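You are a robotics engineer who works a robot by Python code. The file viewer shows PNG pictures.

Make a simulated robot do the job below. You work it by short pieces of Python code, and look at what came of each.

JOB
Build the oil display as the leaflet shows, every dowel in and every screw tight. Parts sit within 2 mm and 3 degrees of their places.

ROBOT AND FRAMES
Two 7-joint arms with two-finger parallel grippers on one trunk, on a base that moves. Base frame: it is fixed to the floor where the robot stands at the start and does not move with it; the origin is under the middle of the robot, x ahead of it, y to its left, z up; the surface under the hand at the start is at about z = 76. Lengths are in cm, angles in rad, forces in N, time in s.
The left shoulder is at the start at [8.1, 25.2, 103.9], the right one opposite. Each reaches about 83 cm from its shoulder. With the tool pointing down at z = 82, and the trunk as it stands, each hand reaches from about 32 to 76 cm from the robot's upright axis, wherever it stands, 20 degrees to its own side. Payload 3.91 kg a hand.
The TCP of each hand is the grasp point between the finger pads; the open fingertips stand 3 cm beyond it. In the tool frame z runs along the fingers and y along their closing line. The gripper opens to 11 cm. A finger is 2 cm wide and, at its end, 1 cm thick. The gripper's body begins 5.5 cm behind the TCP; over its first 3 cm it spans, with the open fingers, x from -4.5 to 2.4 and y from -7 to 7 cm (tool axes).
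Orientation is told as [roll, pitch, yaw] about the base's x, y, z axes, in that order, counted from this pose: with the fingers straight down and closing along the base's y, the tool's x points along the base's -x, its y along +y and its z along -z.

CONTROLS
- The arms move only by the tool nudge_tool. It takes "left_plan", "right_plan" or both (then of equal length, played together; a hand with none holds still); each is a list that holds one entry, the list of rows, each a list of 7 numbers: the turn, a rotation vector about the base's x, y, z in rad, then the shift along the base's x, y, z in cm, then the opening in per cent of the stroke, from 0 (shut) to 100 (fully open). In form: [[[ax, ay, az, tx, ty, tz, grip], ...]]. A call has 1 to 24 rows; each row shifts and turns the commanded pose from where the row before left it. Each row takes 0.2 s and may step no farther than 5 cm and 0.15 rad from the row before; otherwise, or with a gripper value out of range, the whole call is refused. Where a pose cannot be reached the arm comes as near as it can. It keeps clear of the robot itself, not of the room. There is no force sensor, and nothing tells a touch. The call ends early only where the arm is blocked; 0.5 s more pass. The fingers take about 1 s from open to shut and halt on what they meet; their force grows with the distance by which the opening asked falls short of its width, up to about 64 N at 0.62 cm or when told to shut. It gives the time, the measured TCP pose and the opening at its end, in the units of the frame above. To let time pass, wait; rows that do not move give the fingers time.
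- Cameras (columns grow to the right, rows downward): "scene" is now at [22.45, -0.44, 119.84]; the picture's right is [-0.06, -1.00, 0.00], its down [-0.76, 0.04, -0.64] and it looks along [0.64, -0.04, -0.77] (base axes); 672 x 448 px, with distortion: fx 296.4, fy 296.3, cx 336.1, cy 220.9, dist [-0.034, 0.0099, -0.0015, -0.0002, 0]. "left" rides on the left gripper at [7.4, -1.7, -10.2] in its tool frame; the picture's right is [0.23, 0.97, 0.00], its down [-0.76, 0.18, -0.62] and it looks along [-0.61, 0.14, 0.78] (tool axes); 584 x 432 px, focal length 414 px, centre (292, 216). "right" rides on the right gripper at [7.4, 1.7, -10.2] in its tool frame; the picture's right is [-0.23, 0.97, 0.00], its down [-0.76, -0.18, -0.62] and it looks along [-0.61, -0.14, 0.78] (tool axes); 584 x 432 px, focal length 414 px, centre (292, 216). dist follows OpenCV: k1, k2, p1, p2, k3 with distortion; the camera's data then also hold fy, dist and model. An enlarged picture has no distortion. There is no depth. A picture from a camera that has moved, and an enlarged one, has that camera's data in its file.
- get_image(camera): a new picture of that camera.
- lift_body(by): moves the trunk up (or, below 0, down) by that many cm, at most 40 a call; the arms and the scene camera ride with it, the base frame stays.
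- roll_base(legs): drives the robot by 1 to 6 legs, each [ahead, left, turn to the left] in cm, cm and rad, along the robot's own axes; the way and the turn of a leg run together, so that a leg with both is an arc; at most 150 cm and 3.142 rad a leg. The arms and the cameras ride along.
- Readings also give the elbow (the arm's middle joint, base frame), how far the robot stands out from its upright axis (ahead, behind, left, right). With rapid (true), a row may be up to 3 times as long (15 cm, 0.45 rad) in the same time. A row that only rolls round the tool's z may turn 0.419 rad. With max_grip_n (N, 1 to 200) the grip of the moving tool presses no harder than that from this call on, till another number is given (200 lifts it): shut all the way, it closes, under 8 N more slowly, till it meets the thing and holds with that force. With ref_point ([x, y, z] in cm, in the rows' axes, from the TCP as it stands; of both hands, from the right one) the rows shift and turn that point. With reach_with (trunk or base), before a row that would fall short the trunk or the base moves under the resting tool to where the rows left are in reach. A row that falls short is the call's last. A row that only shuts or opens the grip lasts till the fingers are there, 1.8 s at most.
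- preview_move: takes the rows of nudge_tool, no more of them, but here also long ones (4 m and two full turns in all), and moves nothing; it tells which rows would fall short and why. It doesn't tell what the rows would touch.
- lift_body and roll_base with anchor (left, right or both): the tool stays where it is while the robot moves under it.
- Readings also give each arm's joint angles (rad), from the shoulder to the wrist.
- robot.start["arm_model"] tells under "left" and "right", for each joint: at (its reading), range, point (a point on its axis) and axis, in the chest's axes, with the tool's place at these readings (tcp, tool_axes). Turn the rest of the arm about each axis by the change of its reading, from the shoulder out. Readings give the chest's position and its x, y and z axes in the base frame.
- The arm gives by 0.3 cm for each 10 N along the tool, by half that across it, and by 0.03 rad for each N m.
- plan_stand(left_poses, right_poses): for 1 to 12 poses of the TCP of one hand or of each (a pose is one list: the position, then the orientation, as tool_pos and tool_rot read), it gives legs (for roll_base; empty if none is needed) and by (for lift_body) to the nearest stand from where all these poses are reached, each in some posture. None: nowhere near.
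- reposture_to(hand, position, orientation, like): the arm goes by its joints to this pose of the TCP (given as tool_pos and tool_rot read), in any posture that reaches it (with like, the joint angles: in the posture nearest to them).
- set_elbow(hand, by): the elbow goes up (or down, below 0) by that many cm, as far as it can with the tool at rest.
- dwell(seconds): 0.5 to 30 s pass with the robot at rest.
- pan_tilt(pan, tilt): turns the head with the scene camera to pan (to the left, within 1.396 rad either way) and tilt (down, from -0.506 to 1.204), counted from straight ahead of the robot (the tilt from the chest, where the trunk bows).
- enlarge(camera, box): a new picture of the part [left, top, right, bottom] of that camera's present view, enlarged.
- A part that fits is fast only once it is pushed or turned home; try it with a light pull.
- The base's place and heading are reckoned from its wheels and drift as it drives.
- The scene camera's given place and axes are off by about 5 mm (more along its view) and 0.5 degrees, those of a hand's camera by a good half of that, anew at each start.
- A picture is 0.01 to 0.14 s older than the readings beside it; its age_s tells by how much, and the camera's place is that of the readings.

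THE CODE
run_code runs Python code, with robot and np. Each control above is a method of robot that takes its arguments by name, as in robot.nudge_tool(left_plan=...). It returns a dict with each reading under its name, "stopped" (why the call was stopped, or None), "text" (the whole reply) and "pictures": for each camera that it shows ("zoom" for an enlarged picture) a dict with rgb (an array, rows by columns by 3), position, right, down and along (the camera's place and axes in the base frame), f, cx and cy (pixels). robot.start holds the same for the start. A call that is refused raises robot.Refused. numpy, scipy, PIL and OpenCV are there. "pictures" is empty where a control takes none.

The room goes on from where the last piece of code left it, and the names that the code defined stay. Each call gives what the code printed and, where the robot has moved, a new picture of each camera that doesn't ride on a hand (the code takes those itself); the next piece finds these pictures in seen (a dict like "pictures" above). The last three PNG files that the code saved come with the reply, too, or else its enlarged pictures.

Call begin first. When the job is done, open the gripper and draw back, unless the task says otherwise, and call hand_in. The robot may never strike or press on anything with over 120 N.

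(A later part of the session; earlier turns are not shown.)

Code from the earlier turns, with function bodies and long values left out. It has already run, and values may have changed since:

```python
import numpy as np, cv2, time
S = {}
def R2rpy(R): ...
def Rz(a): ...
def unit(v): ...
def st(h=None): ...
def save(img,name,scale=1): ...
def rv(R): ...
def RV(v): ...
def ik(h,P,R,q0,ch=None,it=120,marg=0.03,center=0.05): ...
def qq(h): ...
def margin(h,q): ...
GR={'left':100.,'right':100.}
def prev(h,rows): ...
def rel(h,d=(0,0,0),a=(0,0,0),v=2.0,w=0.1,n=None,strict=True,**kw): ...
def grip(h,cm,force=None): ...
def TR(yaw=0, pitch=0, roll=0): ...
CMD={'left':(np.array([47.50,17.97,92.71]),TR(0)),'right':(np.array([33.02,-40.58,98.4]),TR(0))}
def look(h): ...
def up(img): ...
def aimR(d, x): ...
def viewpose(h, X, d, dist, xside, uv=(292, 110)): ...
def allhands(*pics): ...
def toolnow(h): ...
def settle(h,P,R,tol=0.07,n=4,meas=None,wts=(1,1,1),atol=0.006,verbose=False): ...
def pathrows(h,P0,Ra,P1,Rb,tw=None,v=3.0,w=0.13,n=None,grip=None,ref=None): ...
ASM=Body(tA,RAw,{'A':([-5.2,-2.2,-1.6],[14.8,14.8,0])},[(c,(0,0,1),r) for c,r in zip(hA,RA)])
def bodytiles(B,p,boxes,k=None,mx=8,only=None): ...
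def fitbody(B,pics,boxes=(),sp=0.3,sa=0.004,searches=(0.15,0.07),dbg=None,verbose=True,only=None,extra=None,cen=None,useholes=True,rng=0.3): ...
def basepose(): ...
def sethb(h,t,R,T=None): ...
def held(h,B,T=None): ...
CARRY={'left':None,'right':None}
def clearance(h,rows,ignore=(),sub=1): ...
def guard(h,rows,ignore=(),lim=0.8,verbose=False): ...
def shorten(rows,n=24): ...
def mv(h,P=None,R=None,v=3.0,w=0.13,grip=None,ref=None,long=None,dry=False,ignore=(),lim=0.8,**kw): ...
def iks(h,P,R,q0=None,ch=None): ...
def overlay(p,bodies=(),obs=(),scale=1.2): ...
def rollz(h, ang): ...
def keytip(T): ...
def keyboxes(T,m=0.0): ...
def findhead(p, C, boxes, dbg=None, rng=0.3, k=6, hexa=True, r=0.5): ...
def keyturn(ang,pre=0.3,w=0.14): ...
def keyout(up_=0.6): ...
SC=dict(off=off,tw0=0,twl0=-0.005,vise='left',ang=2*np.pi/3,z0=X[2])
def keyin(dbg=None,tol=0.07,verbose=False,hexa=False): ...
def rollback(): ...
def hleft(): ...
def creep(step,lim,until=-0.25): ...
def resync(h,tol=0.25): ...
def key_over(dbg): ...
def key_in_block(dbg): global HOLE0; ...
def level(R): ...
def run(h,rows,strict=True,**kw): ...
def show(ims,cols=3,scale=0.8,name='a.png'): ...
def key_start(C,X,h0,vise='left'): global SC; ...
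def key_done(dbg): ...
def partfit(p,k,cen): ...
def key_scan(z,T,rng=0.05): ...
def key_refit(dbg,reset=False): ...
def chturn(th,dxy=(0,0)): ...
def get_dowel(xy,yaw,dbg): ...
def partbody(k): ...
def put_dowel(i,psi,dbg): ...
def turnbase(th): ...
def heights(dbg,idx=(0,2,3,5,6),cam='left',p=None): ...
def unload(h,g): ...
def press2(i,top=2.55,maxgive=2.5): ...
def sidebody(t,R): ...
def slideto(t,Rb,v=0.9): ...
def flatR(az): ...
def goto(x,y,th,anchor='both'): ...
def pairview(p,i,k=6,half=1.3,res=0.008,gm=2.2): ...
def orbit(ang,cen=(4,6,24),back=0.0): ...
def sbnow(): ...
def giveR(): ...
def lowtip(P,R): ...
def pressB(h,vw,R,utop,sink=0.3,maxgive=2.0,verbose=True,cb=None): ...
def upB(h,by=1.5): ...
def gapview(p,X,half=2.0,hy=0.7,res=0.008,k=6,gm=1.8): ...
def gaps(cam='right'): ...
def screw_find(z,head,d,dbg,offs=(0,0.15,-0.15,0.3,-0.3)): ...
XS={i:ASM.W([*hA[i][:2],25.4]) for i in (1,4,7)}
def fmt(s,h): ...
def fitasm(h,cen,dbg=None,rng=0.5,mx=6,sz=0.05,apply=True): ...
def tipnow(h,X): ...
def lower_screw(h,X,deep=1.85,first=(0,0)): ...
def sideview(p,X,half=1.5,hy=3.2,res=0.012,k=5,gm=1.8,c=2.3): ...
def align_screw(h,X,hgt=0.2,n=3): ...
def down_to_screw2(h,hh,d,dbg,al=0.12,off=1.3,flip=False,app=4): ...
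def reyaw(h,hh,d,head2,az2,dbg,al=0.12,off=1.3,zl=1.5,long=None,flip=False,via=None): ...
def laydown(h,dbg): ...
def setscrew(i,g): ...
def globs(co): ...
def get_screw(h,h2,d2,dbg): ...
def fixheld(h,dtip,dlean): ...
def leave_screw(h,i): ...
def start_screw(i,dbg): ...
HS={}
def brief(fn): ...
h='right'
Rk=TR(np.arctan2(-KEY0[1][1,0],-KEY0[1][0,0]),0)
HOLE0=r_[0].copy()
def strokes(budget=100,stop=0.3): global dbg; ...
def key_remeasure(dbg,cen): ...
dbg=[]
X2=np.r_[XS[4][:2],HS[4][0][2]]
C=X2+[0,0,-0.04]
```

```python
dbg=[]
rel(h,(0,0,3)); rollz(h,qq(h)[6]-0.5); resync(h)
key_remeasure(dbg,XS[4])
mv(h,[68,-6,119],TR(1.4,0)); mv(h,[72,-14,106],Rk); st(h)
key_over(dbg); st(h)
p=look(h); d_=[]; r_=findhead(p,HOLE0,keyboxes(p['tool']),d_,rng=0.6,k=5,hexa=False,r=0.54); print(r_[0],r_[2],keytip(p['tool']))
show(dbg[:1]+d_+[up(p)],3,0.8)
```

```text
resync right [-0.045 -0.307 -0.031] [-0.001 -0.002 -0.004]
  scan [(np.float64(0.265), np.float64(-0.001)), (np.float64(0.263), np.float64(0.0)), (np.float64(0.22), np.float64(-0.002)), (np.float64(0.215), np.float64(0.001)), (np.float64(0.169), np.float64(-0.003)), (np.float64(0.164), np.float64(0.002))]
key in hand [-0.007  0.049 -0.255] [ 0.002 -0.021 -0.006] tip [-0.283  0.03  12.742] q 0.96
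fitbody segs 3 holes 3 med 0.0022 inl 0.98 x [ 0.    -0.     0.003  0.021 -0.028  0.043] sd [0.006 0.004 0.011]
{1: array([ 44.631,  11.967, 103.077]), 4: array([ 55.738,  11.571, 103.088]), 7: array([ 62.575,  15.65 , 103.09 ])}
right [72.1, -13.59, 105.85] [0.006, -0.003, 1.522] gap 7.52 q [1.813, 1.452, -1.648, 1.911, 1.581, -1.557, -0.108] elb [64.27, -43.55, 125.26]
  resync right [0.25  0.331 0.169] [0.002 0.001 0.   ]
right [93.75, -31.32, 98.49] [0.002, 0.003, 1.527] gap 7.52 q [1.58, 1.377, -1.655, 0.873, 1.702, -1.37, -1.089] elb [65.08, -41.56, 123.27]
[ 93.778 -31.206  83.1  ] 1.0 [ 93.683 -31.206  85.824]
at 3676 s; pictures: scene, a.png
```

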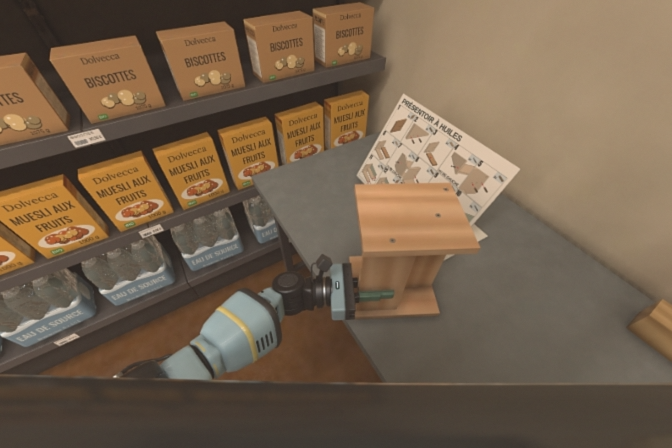

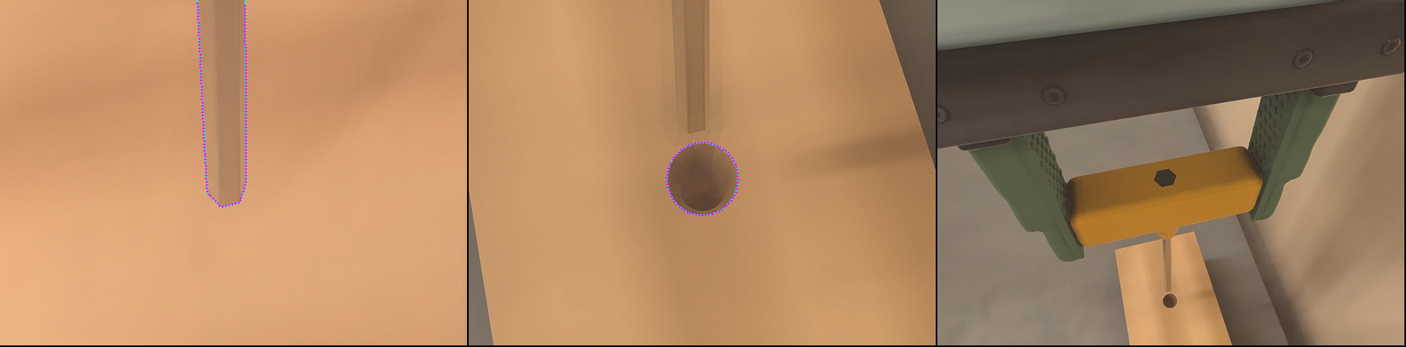

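```python
dbg=[]
key_in_block(dbg); st(h); show(dbg,3,0.8)
```

```text
hole [-0.    -0.065  0.   ] err [ 0.12   0.022 -1.729] q 1.00
  hole [-0.014  0.085  0.   ] err [-0.029 -0.035 -0.131] q 1.00
  tip [ 93.73  -31.225  76.797] give [-0.099 -0.224 -0.012]
  resync right [-0.174 -0.178 -0.134] [ 0.003 -0.     0.   ]
right [93.99, -31.38, 97.59] [-0.001, -0.003, 1.525] gap 10.98 q [1.599, 1.368, -1.71, 0.855, 1.738, -1.339, -1.101] elb [65.01, -41.11, 123.31]
at 3683 s; pictures: scene, a.png
```

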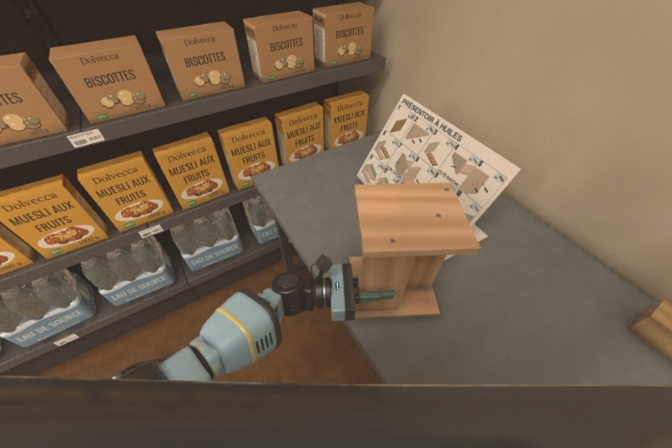

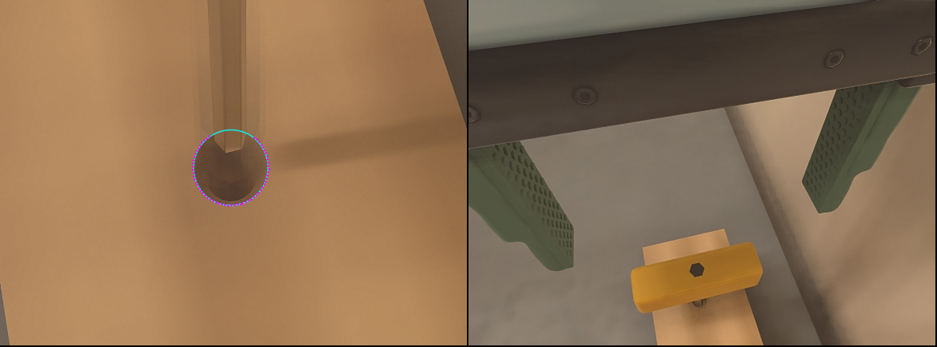

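```python
h='right'
mv(h,[84,-26,104],Rk); mv(h,[70,-20,106],TR(0.7,0.2)); resync(h); st(h)
ASM.R=level(ASM.R); ASM.t=np.r_[ASM.t[:2],77.62]
def tipposes(t,Rb,al,sgn,gvw=(-2.9,12.3),n=10,end=np.pi/2):
    v_,w_,u__=Rb.T; zt=np.cos(al)*v_-np.sin(al)*w_; xt=sgn*(np.sin(al)*v_+np.cos(al)*w_)
    R=aimR(zt,xt); P=t+Rb@np.array([*gvw,24.6]); piv=t+Rb@np.array([0,-2.2,-1.6])
    return [(piv+RV(v_*a)@(P-piv),RV(v_*a)@R) for a in np.linspace(0,end,n+1)]
b=basepose()
def chat2(x,y,th,dz=0):
    Rc,tc=chturn(th,(x-b[0],y-b[1])); return (Rc,tc+[0,0,dz])
def simtip(h,poses,ch):
    out=[]
    for q in iks(h,*poses[0],ch=ch):
        q0=q.copy(); mm=9; dmin=99; ok=True
        for P,R in poses:
            q,ep,er=ik(h,P,R,q,ch=ch)
            if ep>0.1 or er>0.01: ok=False; break
            mm=min(mm,margin(h,q).min())
        if ok: out.append((round(float(mm),2),q0.round(1).tolist(),q.round(1).tolist()))
    return sorted(out,reverse=True)[:2]
tT=np.array([48,22,77.62]); RT=np.eye(3)
print(ik(h,*CMD[h],qq(h))[1:], tipposes(tT,RT,0.7,1)[-1])
for base in ((-3,-8,0.2,0),(-3,-8,0.2,-10)):
  for al in (0.5,0.8):
    for sgn in (1,-1):
        print(base,al,sgn,simtip('left',tipposes(tT,RT,al,sgn),chat2(*base)))
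```

```text
resync right [-0.177  0.157 -0.239] [ 0.001 -0.003 -0.002]
right [69.82, -19.84, 105.78] [-0.001, -0.201, 0.698] gap 10.98 q [1.738, 1.759, -1.583, 2.217, 1.424, -1.401, 0.726] elb [58.96, -52.39, 124.97]
(np.float64(2.2748467065386707e-14), np.float64(1.8003509416869913e-16)) (array([45.1 , -6.4 , 90.52]), array([[ 0.644,  0.   ,  0.765],
       [ 0.   , -1.   , -0.   ],
       [ 0.765,  0.   , -0.644]]))
(-3, -8, 0.2, 0) 0.5 1 [(0.43, [1.2, 1.1, -1.5, 1.6, -2.3, -0.5, 2.0], [1.0, 0.1, -1.5, 1.6, -0.2, -1.3, -1.7]), (0.43, [0.9, 1.1, -1.1, 1.6, 0.5, 0.4, -0.9], [1.0, 0.1, -1.5, 1.6, -0.3, -1.3, -1.7])]
(-3, -8, 0.2, 0) 0.5 -1 [(0.43, [1.1, 1.1, -1.4, 1.6, 0.8, 0.5, 2.1], [0.7, 0.0, -1.2, 1.6, -0.4, -1.2, 1.1]), (0.43, [0.6, 1.0, -0.7, 1.6, -0.1, 0.4, 2.7], [0.7, 0.0, -1.2, 1.6, -0.4, -1.2, 1.1])]
(-3, -8, 0.2, 0) 0.8 1 [(0.39, [1.3, 1.1, -1.6, 1.3, 0.3, 0.8, -0.7], [1.2, 0.1, -1.6, 1.6, 0.3, -1.3, -1.7]), (0.18, [1.5, 1.0, -1.9, 1.3, -2.6, -0.9, 2.4], [1.5, 0.0, -2.0, 1.6, -2.6, 1.2, 1.8])]
(-3, -8, 0.2, 0) 0.8 -1 [(0.47, [1.5, 1.0, -2.0, 1.3, 0.6, 0.9, 2.3], [1.1, 0.1, -1.4, 1.6, 0.2, -1.4, 1.3]), (0.46, [0.8, 1.0, -0.9, 1.3, -0.2, 0.8, 2.8], [1.1, 0.1, -1.4, 1.6, 0.2, -1.4, 1.3])]
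(-3, -8, 0.2, -10) 0.5 1 [(0.34, [1.3, 1.3, -1.4, 1.8, 0.7, 0.3, -0.9], [1.3, 0.1, -1.6, 1.8, 0.0, -1.5, -1.6]), (0.34, [0.7, 1.1, -0.6, 1.8, -0.7, 0.3, 0.2], [1.3, 0.1, -1.6, 1.8, 0.1, -1.5, -1.6])]
(-3, -8, 0.2, -10) 0.5 -1 [(0.34, [1.0, 1.2, -1.0, 1.8, 0.2, 0.2, 2.7], [1.0, 0.1, -1.3, 1.8, -0.2, -1.5, 1.2]), (0.34, [0.7, 1.1, -0.5, 1.8, 2.5, -0.3, 0.3], [1.0, 0.1, -1.3, 1.8, -0.2, -1.5, 1.2])]
(-3, -8, 0.2, -10) 0.8 1 [(0.42, [1.5, 1.2, -1.6, 1.5, 0.3, 0.7, -0.4], [1.7, 0.0, -1.9, 1.7, -2.4, 1.3, 1.7]), (0.42, [0.7, 0.9, -0.4, 1.5, -0.7, 0.8, 0.2], [1.7, 0.0, -1.9, 1.7, -2.4, 1.3, 1.7])]
(-3, -8, 0.2, -10) 0.8 -1 [(0.47, [0.8, 1.0, -0.5, 1.5, 2.5, -0.8, 0.2], [1.4, 0.1, -1.6, 1.7, 0.5, -1.5, 1.4]), (0.47, [0.7, 0.5, 0.2, 1.5, 1.8, -1.3, 0.5], [1.4, 0.1, -1.6, 1.7, 0.5, -1.5, 1.4])]
at 3687 s; pictures: scene
```

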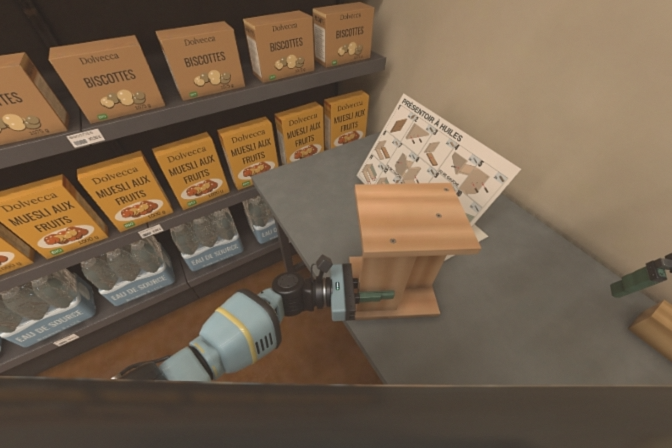

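```python
h='left'
sethb(h,ASM.t,ASM.R); CARRY[h]='ASM'
Pl,Rl=CMD[h][0].copy(),CMD[h][1].copy(); T=toolnow(h); print('give',T[0]-Pl,rv(T[1]@Rl.T))
az=np.arctan2(ASM.R[1,0],ASM.R[0,0]); print(az)
def lpose(t,azt):
    Q=Rz(azt-az); return np.r_[t,77.62]+Q@(T[0]-ASM.t)+[0,0,0.1],Q@T[1]
W_=[lpose((44.5,18),-0.3),lpose((47,22),0.0)]
rows=pathrows(h,Pl,Rl,*W_[0],v=1.0,w=0.05)+pathrows(h,*W_[0],*W_[1],v=1.0,w=0.05)
print(len(rows),prev(h,shorten(rows))[:200]); print(guard(h,rows,ignore=[('load','table')],verbose=True))
```

```text
give [-0.051 -0.166 -0.028] [-0.011 -0.017 -0.003]
-0.5636736064028222
13 every row is in reach
clear [(3.5, 'load', 'leaflet', 0), (5.3, 'load', 'ownarm', 0), (5.4, 'body', 'table', 5), (7.1, 'wrist', 'table', 12), (9.0, 'finger', 'table', 0)] q [ 0.51   0.045 -0.624  1.138  2.229 -0.449  1.112]
[]
at 3687 s; pictures: scene
```

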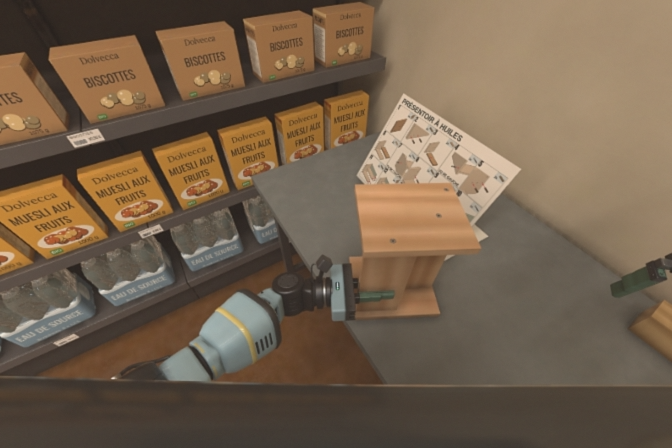

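```python
h='left'
rows=pathrows(h,Pl,Rl,*W_[0],v=0.6,w=0.03)+pathrows(h,*W_[0],*W_[1],v=0.6,w=0.03)
run(h,rows); T2=toolnow(h); print('give',T2[0]-CMD[h][0],rv(T2[1]@CMD[h][1].T))
held(h,ASM,T2); print(ASM.t,rv(ASM.R))
ps=look('scene'); save(overlay(ps,[ASM],['leaflet']),'a.png',1.5); st(h)
```

```text
give [-0.167  0.002 -0.083] [-0.002 -0.009 -0.008]
[46.91  21.985 77.641] [-0.002 -0.009 -0.008]
left [46.42, 22.05, 86.15] [3.076, 1.542, -0.073] gap 1.59 q [0.504, 0.03, -0.592, 1.121, 2.21, -0.485, 1.107] elb [0.71, 9.11, 94.16]
at 3691 s; pictures: scene, a.png
```

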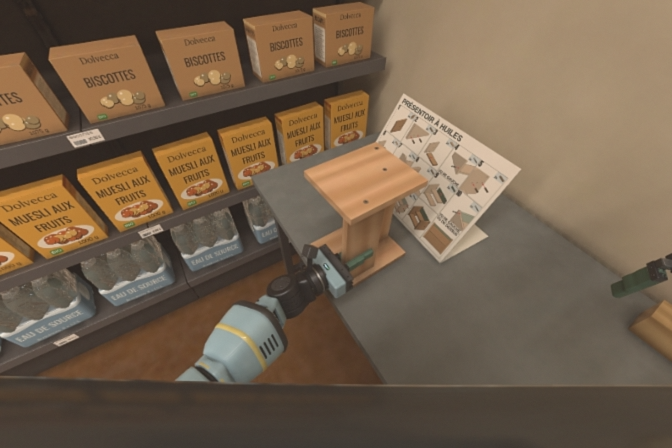

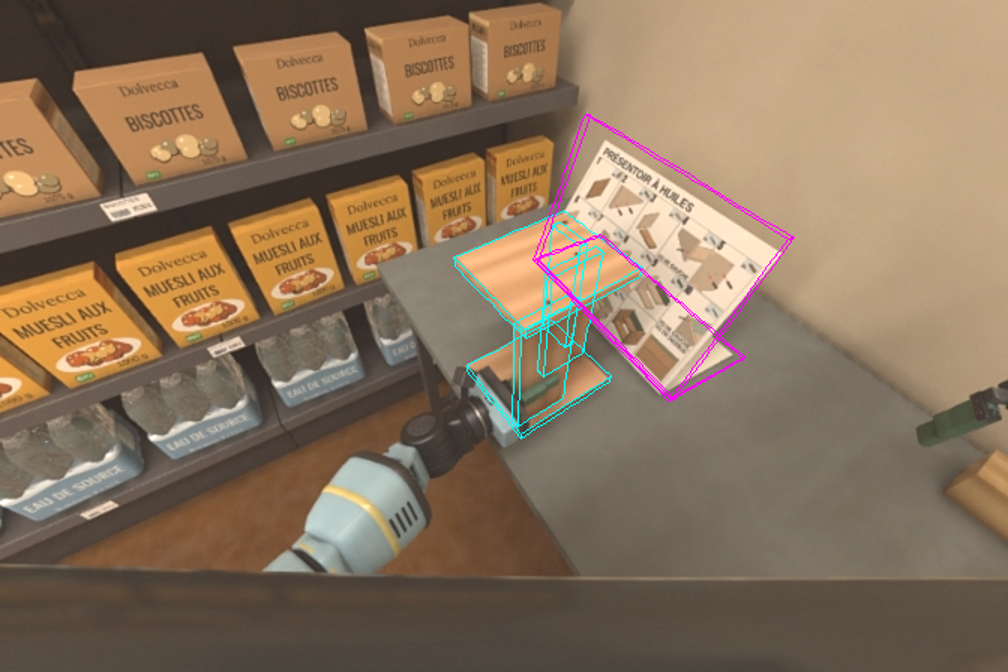

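```python
h='left'
rel(h,(0,0,-0.05)); grip(h,5); CARRY[h]=None
ASM.R=level(ASM.R); ASM.t=np.r_[ASM.t[:2],77.62]
mv(h,CMD[h][0]-11.5*ASM.R[:,0],v=2,ignore=[('tip','ASM'),('finger','ASM'),('body','ASM')]); resync(h); st()
mv(h,[31,30,100],Rz(-0.4)@CMD[h][1]); resync(h); st(h)
```

```text
left [35.08, 22.04, 85.99] [2.866, 1.557, -0.275] gap 4.97 q [0.283, 0.307, -0.581, 1.489, 2.251, -0.454, 1.185] elb [-10.95, 8.66, 92.93]
right [69.82, -19.88, 105.77] [-0.002, -0.201, 0.702] gap 10.98 q [1.737, 1.761, -1.583, 2.215, 1.428, -1.401, 0.721] elb [58.96, -52.39, 124.97]
left [30.57, 30.05, 100.0] [3.047, 1.557, -0.487] gap 4.97 q [0.658, 0.634, -0.668, 1.529, 2.354, -0.855, 1.576] elb [-13.48, 21.9, 101.49]
at 3696 s; pictures: scene
```

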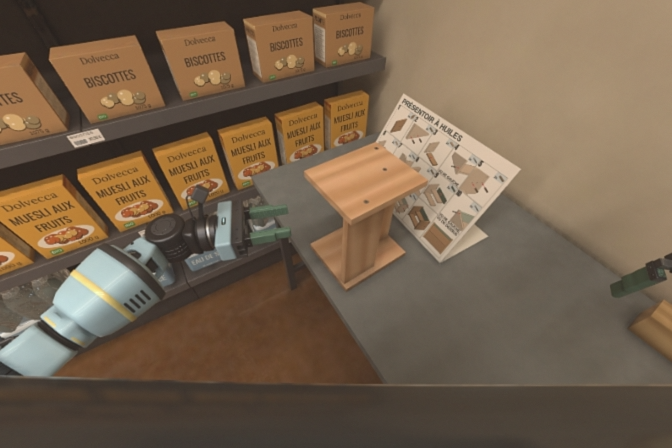

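```python
goto(6,-8,0.55); 
mv('right',[56,-28,104],TR(0.4,0.3)); 
mv('left',[35,38,104],Rz(-0.3)@CMD['left'][1])
goto(-3,-8,0.2); b=basepose()
```

```text
stopped None
[ 6.12  -8.19   0.562]
left [30.29, 30.2, 99.97] [3.011, 1.556, -0.523] gap 4.97 q [0.115, 0.841, -0.361, 2.0, 2.365, -0.401, 1.524] elb [-17.91, 35.22, 101.83]
right [69.95, -19.1, 105.73] [0.002, -0.195, 0.707] gap 10.98 q [1.717, 1.208, -1.567, 1.674, 1.503, -1.374, 0.326] elb [48.66, -46.87, 124.77]
stopped None
[-3.23  -7.89   0.185]
left [35.48, 37.36, 103.91] [2.79, 1.561, -1.057] gap 4.97 q [0.141, 0.991, -0.068, 1.648, 2.609, -0.791, 1.51] elb [-9.21, 44.79, 106.7]
right [55.72, -29.06, 104.24] [-0.001, -0.303, 0.388] gap 10.98 q [1.689, 0.935, -1.588, 1.641, 1.386, -1.255, 0.531] elb [28.57, -53.24, 123.85]
at 3711 s; pictures: scene
```

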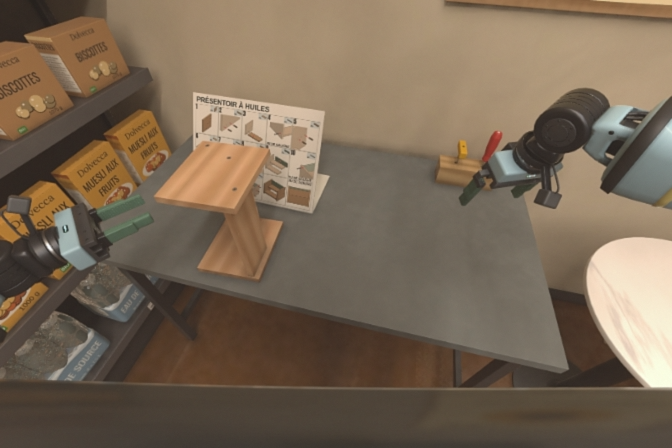

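```python
mv('right',[54,-38,104],TR(0.4,0.3)); resync('right'); resync('left')
t0,R0_=ASM.t.copy(),ASM.R.copy()
dbg=[]; h='left'; p=look(h); bb=allhands(p); pics=bodytiles(ASM,p,bb,mx=6)
t,Rn=fitbody(ASM,pics,bb,sp=(0.8,0.8,0.05),sa=(0.001,0.001,0.03),dbg=dbg,rng=1.4,searches=(0.3,0.15,0.07))
print(t-t0,rv(Rn@R0_.T),fitbody.q)
if fitbody.q>0.8: ASM.t,ASM.R=np.r_[t[:2],77.62],level(Rn)
ps=look('scene')
show([overlay(p,[ASM]),overlay(ps,[ASM],['leaflet'])[:432,:584]]+dbg[:4],3,0.8)
```

```text
fitbody segs 22 holes 2 med 0.0031 inl 0.96 x [-0.    -0.     0.011 -0.141  0.373 -0.041] sd [0.005 0.003 0.002]
[-0.076  0.298 -0.04 ] [-0.    -0.     0.011] 0.9574742268041238
at 3712 s; pictures: scene, a.png
```

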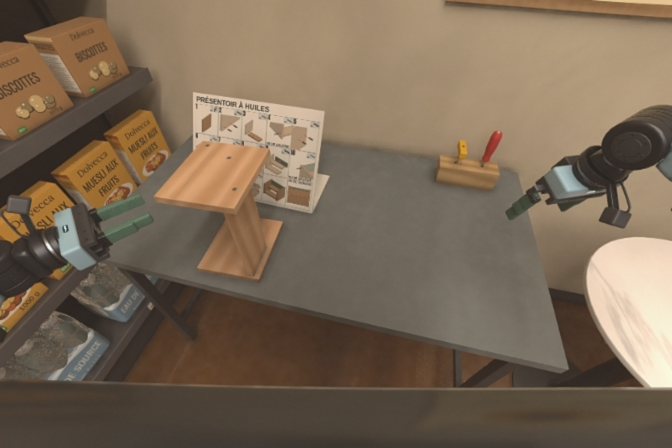

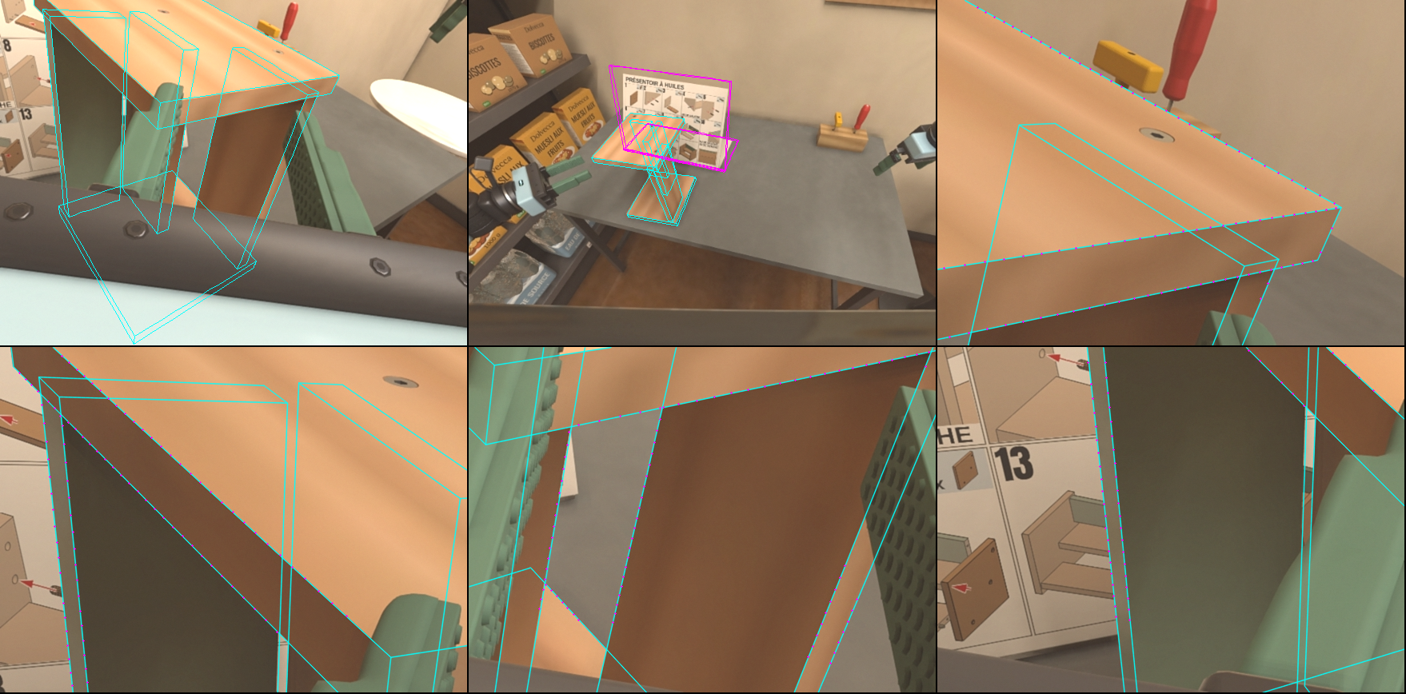

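```python
h='left'
poses=tipposes(ASM.t,ASM.R,0.8,-1,gvw=(-2.3,11.8),n=10); P0,Rg=poses[0]; zt=Rg[:,2]
grip(h,4.5)
print(mv(h,P0-9*zt,Rg,dry=True))
mv(h,P0-9*zt,Rg); resync(h); st(h)
rows=pathrows(h,*CMD[h],P0,Rg,n=3)
for (Pa,Ra),(Pb,Rb) in zip(poses[:-1],poses[1:]): rows+=pathrows(h,Pa,Ra,Pb,Rb,n=2)
print(len(rows),prev(h,rows)[:400])
c_,q_=clearance(h,rows,ignore=['ASM']); print(c_[:5],q_)
```

```text
clear [(1.9, 'tip', 'ASM', 1), (4.2, 'finger', 'ASM', 0), (10.0, 'body', 'ASM', 1), (14.6, 'wrist', 'ASM', 10), (15.7, 'camera', 'ASM', 12)] q [ 0.376  0.729  0.084  1.347  2.221 -1.194  0.1  ]
True
left [38.12, 40.44, 102.12] [-1.567, -0.005, 0.772] gap 4.46 q [0.382, 0.691, 0.129, 1.347, 2.162, -1.227, 0.12] elb [-2.42, 39.81, 101.03]
23 every row is in reach
[(11.3, np.str_('tip'), 'table', 22), (13.2, np.str_('finger'), 'table', 22), (14.7, np.str_('camera'), 'table', 22), (16.9, np.str_('body'), 'table', 22), (19.9, np.str_('wrist'), 'table', 22)] [ 0.855  0.049 -1.209  1.576 -0.008 -1.386  1.077]
at 3716 s; pictures: scene
```

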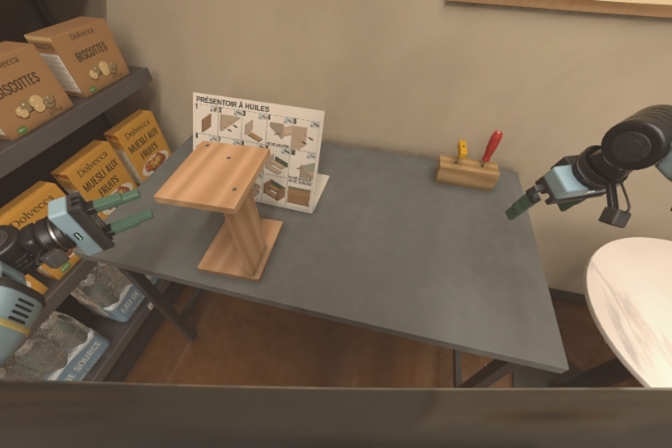

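```python
q=qq(h)
for P,R in poses:
    q,ep,er=ik(h,P,R,q,center=0.0); print(q.round(2),round(float(margin(h,q).min()),2))
ig=[('tip','ASM'),('finger','ASM')]
settle(h,P0-7.8*zt,Rg,tol=0.1,atol=0.008,n=2)
p=look(h); save(up(overlay(p,[ASM])),'b.png',1.2)
rel(h,7.8*zt,v=1.3); print(settle(h,P0,Rg,tol=0.08,atol=0.008,n=3))
p=look(h); save(up(overlay(p,[ASM])),'a.png',1.2)
```

```text
[ 0.52  0.59 -0.02  1.35  2.06 -1.09  0.17] 0.81
[ 0.5   0.64 -0.11  1.56  1.9  -0.95  0.29] 0.95
[ 0.53  0.7  -0.24  1.73  1.7  -0.84  0.46] 0.78
[ 0.6   0.72 -0.39  1.86  1.42 -0.79  0.69] 0.65
[ 0.69  0.69 -0.53  1.95  1.11 -0.85  0.9 ] 0.56
[ 0.75  0.6  -0.65  2.    0.84 -0.97  1.03] 0.51
[ 0.8   0.49 -0.77  2.    0.62 -1.11  1.08] 0.51
[ 0.84  0.38 -0.9   1.96  0.43 -1.22  1.11] 0.56
[ 0.86  0.27 -1.02  1.87  0.26 -1.31  1.11] 0.64
[ 0.87  0.16 -1.13  1.74  0.13 -1.36  1.11] 0.56
[ 0.88  0.06 -1.24  1.58  0.01 -1.39  1.1 ] 0.46
(array([-0.014,  0.083,  0.046]), array([0.004, 0.004, 0.002]))
at 3721 s; pictures: scene, b.png, a.png
```

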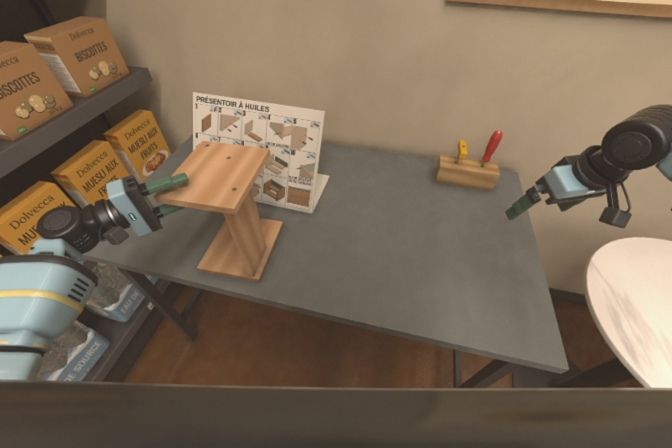

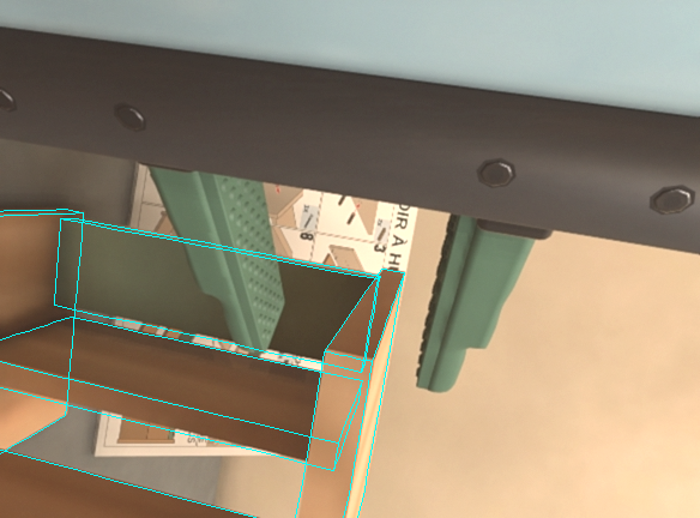

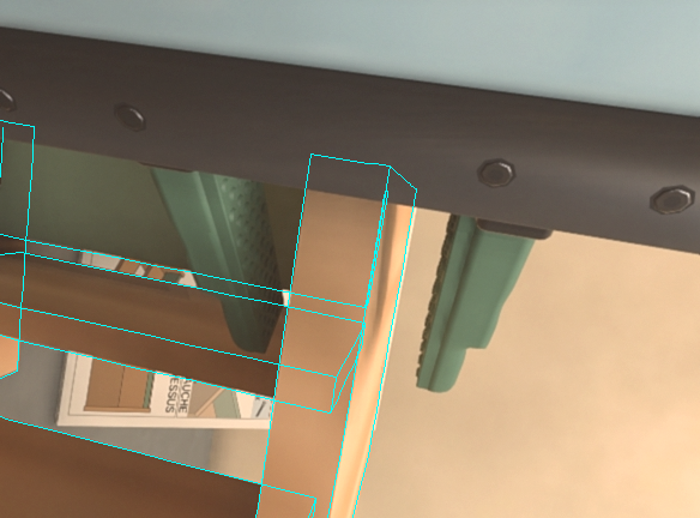

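```python
h='left'
print('gap',grip(h,0,200)); T=toolnow(h); sethb(h,ASM.t,ASM.R,T); CARRY[h]='ASM'
PIV=ASM.W([0,-2.2,-1.6]); VAX=ASM.R[:,0].copy(); PC0,RC0=CMD[h][0].copy(),CMD[h][1].copy(); TA0=(ASM.t.copy(),ASM.R.copy()); ANG=0.0
def arc(a,dz=0): Q=RV(VAX*a); return PIV+Q@(PC0-PIV)+[0,0,dz],Q@RC0
def tipto(a,step=0.035,dz=0):
    global ANG
    n=int(np.ceil(abs(a-ANG)/step)); rows=[]; Pa,Ra=CMD[h]
    for k in range(1,n+1):
        Pb,Rb=arc(ANG+(a-ANG)*k/n,dz); rows.append([*rv(Rb@Ra.T),*(Pb-Pa),GR[h]]); Pa,Ra=Pb,Rb
    run(h,rows); ANG=a
def tipcheck():
    T=toolnow(h); held(h,ASM,T); p=look(h); bb=allhands(p); pics=bodytiles(ASM,p,bb,mx=4); t0,R0_=ASM.t.copy(),ASM.R.copy()
    t,Rn=fitbody(ASM,pics,bb,sp=0.1,sa=0.02,cen=T[0],rng=0,searches=(0.3,0.12,0.06),verbose=False)
    if fitbody.q>0.7: ASM.t,ASM.R=t,Rn
    cs=[ASM.W([v_,-2.2,u__]) for u__ in (-1.6,25.4) for v_ in (-5.2,14.8)]
    print('ang %.2f'%ANG,'give',T[0]-CMD[h][0],rv(T[1]@CMD[h][1].T),'slip',rv(Rn@R0_.T)@R0_,'q %.2f'%fitbody.q,'gap',S[h+'_finger_gap']); print('  corners',*[c_.round(2) for c_ in cs])
    ps=look('scene'); save(overlay(ps,[ASM]),'a.png',1.5)
tipto(0.35); tipcheck()
```

```text
gap 1.57
ang 0.35 give [-0.031  0.113  0.086] [ 0.001  0.004 -0.002] slip [ 0.     0.    -0.006] q 0.95 gap 1.56
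  corners [41.51 20.24 76.05] [61.51 20.18 76.01] [ 41.53  11.04 101.43] [ 61.53  10.98 101.39]
at 3724 s; pictures: scene, a.png
```

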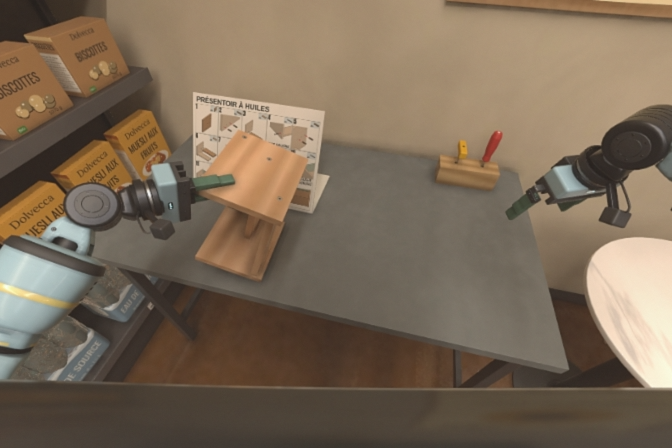

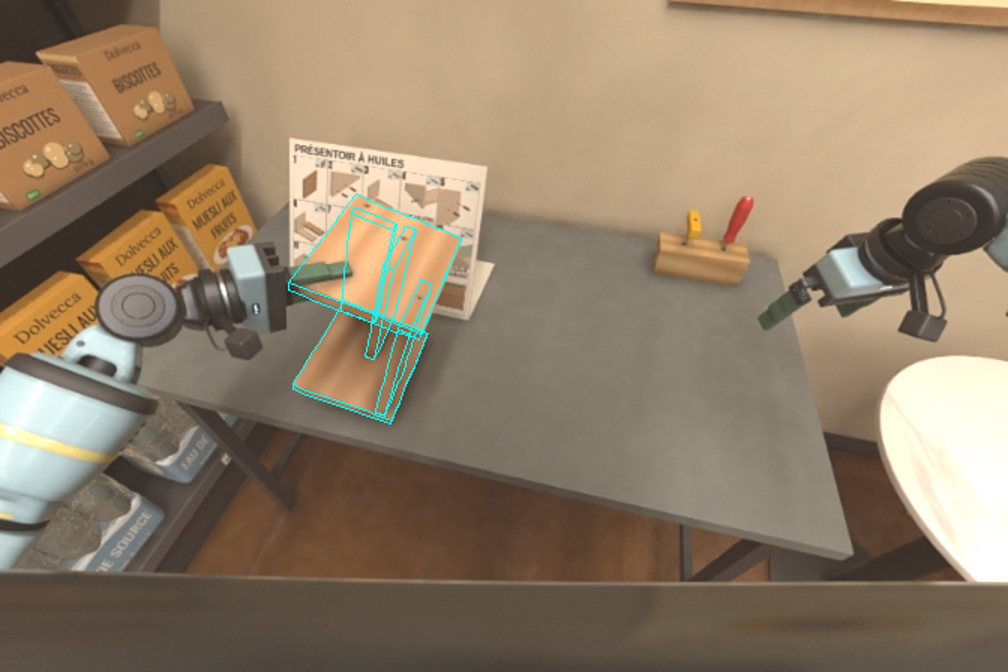

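```python
tipto(0.78); tipcheck()
if fitbody.q>0.7 and np.linalg.norm(rv(ASM.R@(RV(VAX*ANG)@TA0[1]).T))<0.04:
    tipto(1.13); tipcheck()
```

```text
ang 0.78 give [-0.004  0.027  0.003] [0.006 0.005 0.001] slip [ 0.001  0.    -0.006] q 0.86 gap 1.56
  corners [41.52 20.3  76.03] [61.52 20.3  75.94] [41.61  1.26 95.17] [61.61  1.26 95.08]
ang 1.13 give [-0.062  0.117 -0.052] [ 0.011  0.003 -0.006] slip [ 0.001 -0.001 -0.003] q 0.83 gap 1.56
  corners [41.77 20.51 76.06] [61.77 20.38 76.02] [41.63 -4.   87.38] [61.63 -4.14 87.34]
at 3729 s; pictures: scene, a.png
```

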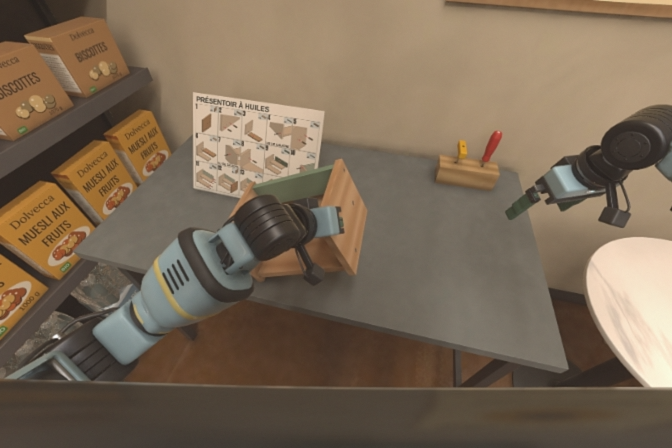

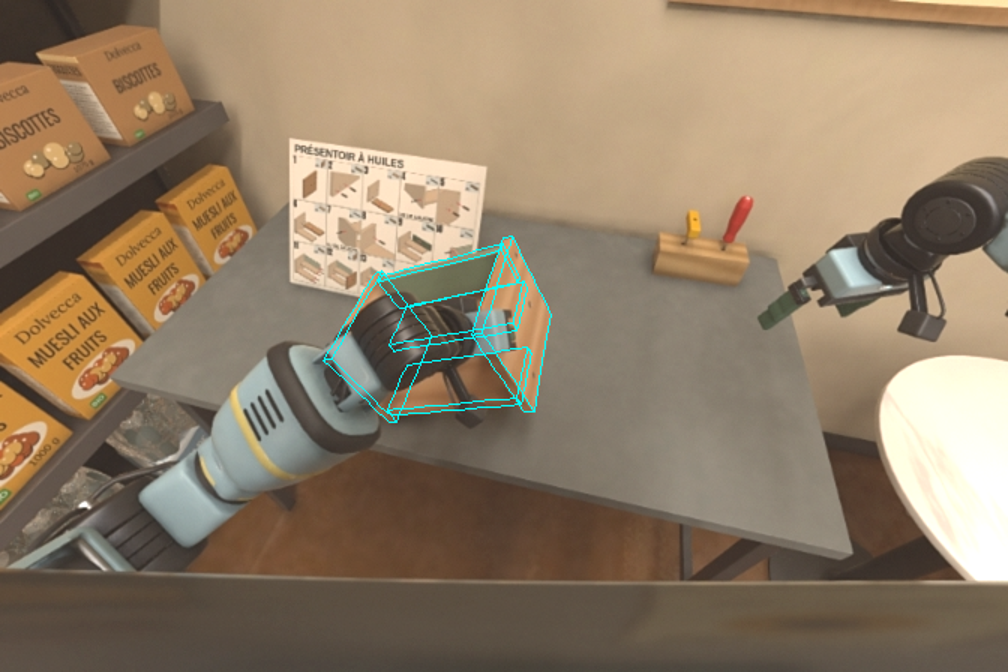

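```python
tipto(1.50,step=0.03); tipcheck()
tipto(1.555,step=0.008); tipcheck()
tipto(1.573,step=0.004); tipcheck()
```

```text
ang 1.50 give [ 0.036  0.035 -0.122] [0.008 0.001 0.001] slip [ 0.002 -0.001 -0.   ] q 0.79 gap 1.56
  corners [41.79 20.32 75.97] [61.79 20.33 76.01] [41.8  -6.62 77.71] [61.8  -6.62 77.74]
ang 1.55 give [-0.094  0.111  0.022] [ 0.003  0.001 -0.003] slip [ 0.002 -0.001 -0.   ] q 0.78 gap 1.56
  corners [41.79 20.33 75.99] [61.79 20.24 76.03] [41.67 -6.66 76.37] [61.67 -6.75 76.42]
ang 1.57 give [-0.107  0.103  0.096] [ 0.001  0.001 -0.002] slip [ 0.002 -0.001 -0.   ] q 0.78 gap 1.56
  corners [41.75 20.3  76.  ] [61.75 20.23 76.04] [41.66 -6.7  75.96] [61.66 -6.77 76.  ]
at 3735 s; pictures: scene, a.png
```

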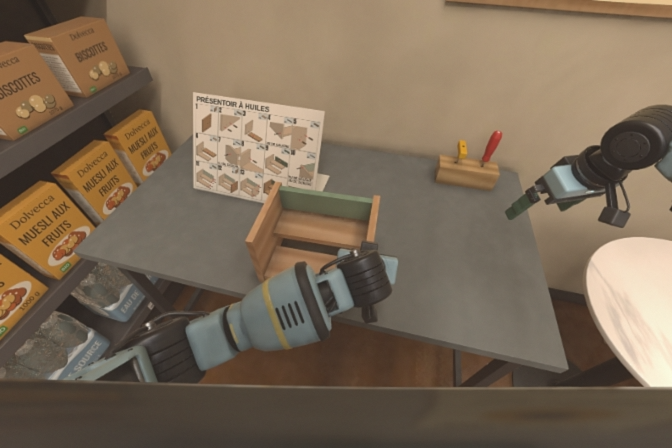

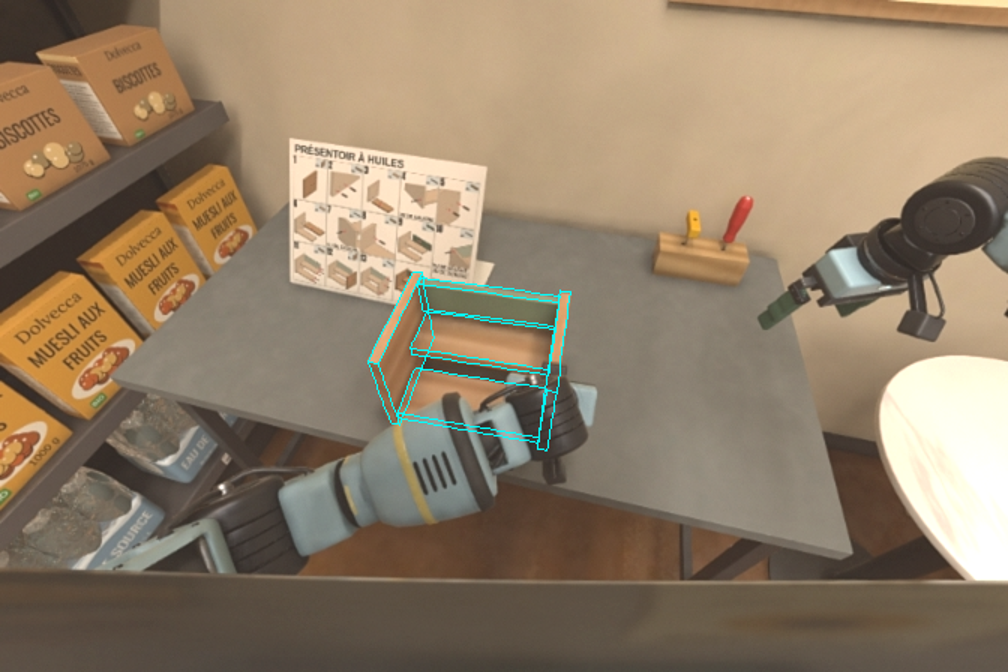

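```python
h='left'
grip(h,2.2); grip(h,4.5); CARRY[h]=None
rel(h,-10*CMD[h][1][:,2],v=1.5); resync(h)
mv(h,[42,5,110],TR(0,0.6)); grip(h,11); resync(h)
mv(h,[44,8,108],TR(0,0.35)); st()
dbg=[]; p=look(h); bb=allhands(p); pics=bodytiles(ASM,p,bb,mx=8); t0,R0_=ASM.t.copy(),ASM.R.copy()
t,Rn=fitbody(ASM,pics,bb,sp=0.3,sa=0.01,dbg=dbg,rng=0.5); print(t-t0,rv(Rn@R0_.T),Rn.round(3)); ASM.t,ASM.R=t,Rn
save(up(p),'b.png',1.6); show(dbg,4,0.6)
```

```text
left [43.7, 7.92, 107.74] [0.007, -0.348, -0.004] gap 10.99 q [1.176, 0.251, -0.841, 1.787, 0.745, -1.96, 0.829] elb [20.62, 28.31, 109.31]
right [53.86, -38.1, 103.89] [-0.004, -0.305, 0.396] gap 10.98 q [1.653, 1.154, -1.555, 1.695, 1.424, -1.229, 0.351] elb [23.52, -58.24, 124.17]
fitbody segs 36 holes 0 med 0.0074 inl 0.93 x [-0.009 -0.016 -0.007 -0.003  0.017 -0.132] sd [0.005 0.003 0.005]
[ 0.175  0.01  -0.336] [-0.009 -0.016 -0.007] [[ 1.    -0.018 -0.01 ]
 [-0.01   0.007 -1.   ]
 [ 0.018  1.     0.007]]
at 3742 s; pictures: scene, b.png, a.png
```

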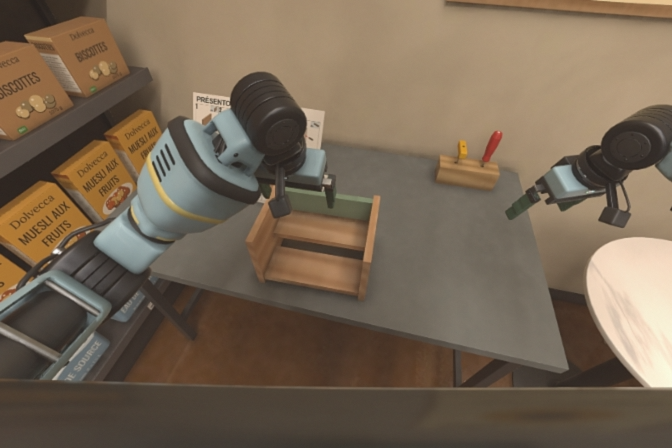

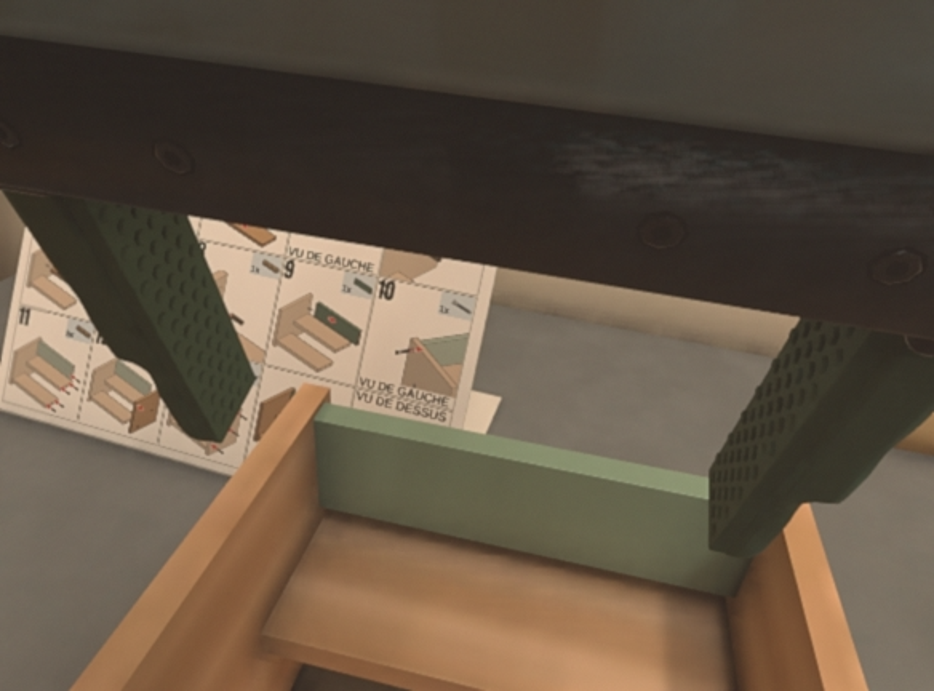

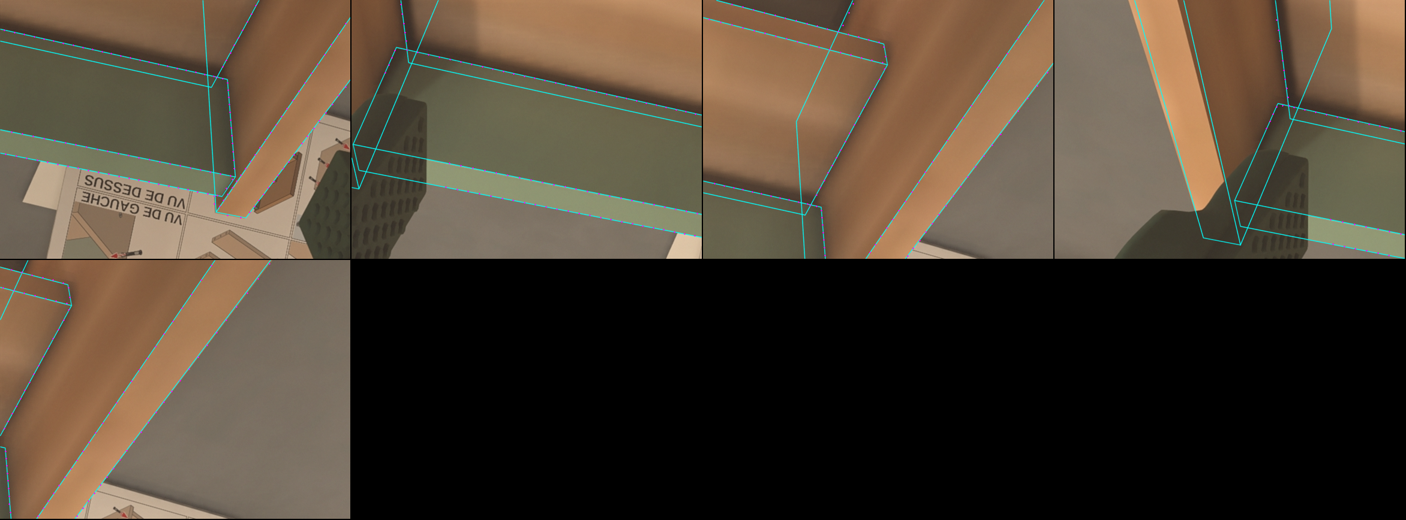

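```python
h='left'
ASM.t,ASM.R=t0,R0_
Xc=ASM.W([4.8,6,11.9]); print(Xc)
mv(h,[40,12,108],TR(-0.1,0.6)); 
P,R=viewpose(h,Xc,unit([0.55,-0.15,-0.82]),46,[-1,0,0]); print(P,R2rpy(R),mv(h,P,R,dry=True))
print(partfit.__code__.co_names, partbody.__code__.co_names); brief(partfit); brief(partbody)
```

```text
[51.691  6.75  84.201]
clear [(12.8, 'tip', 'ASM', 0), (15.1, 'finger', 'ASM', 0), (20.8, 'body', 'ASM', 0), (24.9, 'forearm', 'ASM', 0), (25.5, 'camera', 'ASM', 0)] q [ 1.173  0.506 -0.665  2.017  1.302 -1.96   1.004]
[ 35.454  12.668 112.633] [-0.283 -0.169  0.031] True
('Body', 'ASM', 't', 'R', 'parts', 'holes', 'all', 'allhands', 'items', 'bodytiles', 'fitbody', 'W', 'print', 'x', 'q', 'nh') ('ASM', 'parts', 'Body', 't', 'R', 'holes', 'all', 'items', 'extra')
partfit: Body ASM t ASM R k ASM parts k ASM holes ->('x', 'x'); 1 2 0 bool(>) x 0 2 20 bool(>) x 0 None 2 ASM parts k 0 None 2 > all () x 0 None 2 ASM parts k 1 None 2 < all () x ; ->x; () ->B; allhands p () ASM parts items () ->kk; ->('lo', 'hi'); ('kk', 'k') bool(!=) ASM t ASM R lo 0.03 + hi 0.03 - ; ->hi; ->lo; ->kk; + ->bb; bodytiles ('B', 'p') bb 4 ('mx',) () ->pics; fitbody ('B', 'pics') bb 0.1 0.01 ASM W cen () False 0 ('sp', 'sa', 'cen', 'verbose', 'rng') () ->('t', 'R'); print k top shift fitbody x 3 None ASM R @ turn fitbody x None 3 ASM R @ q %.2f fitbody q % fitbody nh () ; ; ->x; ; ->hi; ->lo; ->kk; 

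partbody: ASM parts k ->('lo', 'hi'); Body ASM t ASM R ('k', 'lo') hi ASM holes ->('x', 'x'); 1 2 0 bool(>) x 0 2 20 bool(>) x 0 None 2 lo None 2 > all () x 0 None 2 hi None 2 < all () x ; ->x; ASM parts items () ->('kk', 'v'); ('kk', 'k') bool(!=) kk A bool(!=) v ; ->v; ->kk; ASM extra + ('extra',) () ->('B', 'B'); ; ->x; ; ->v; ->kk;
at 3743 s; pictures: scene
```

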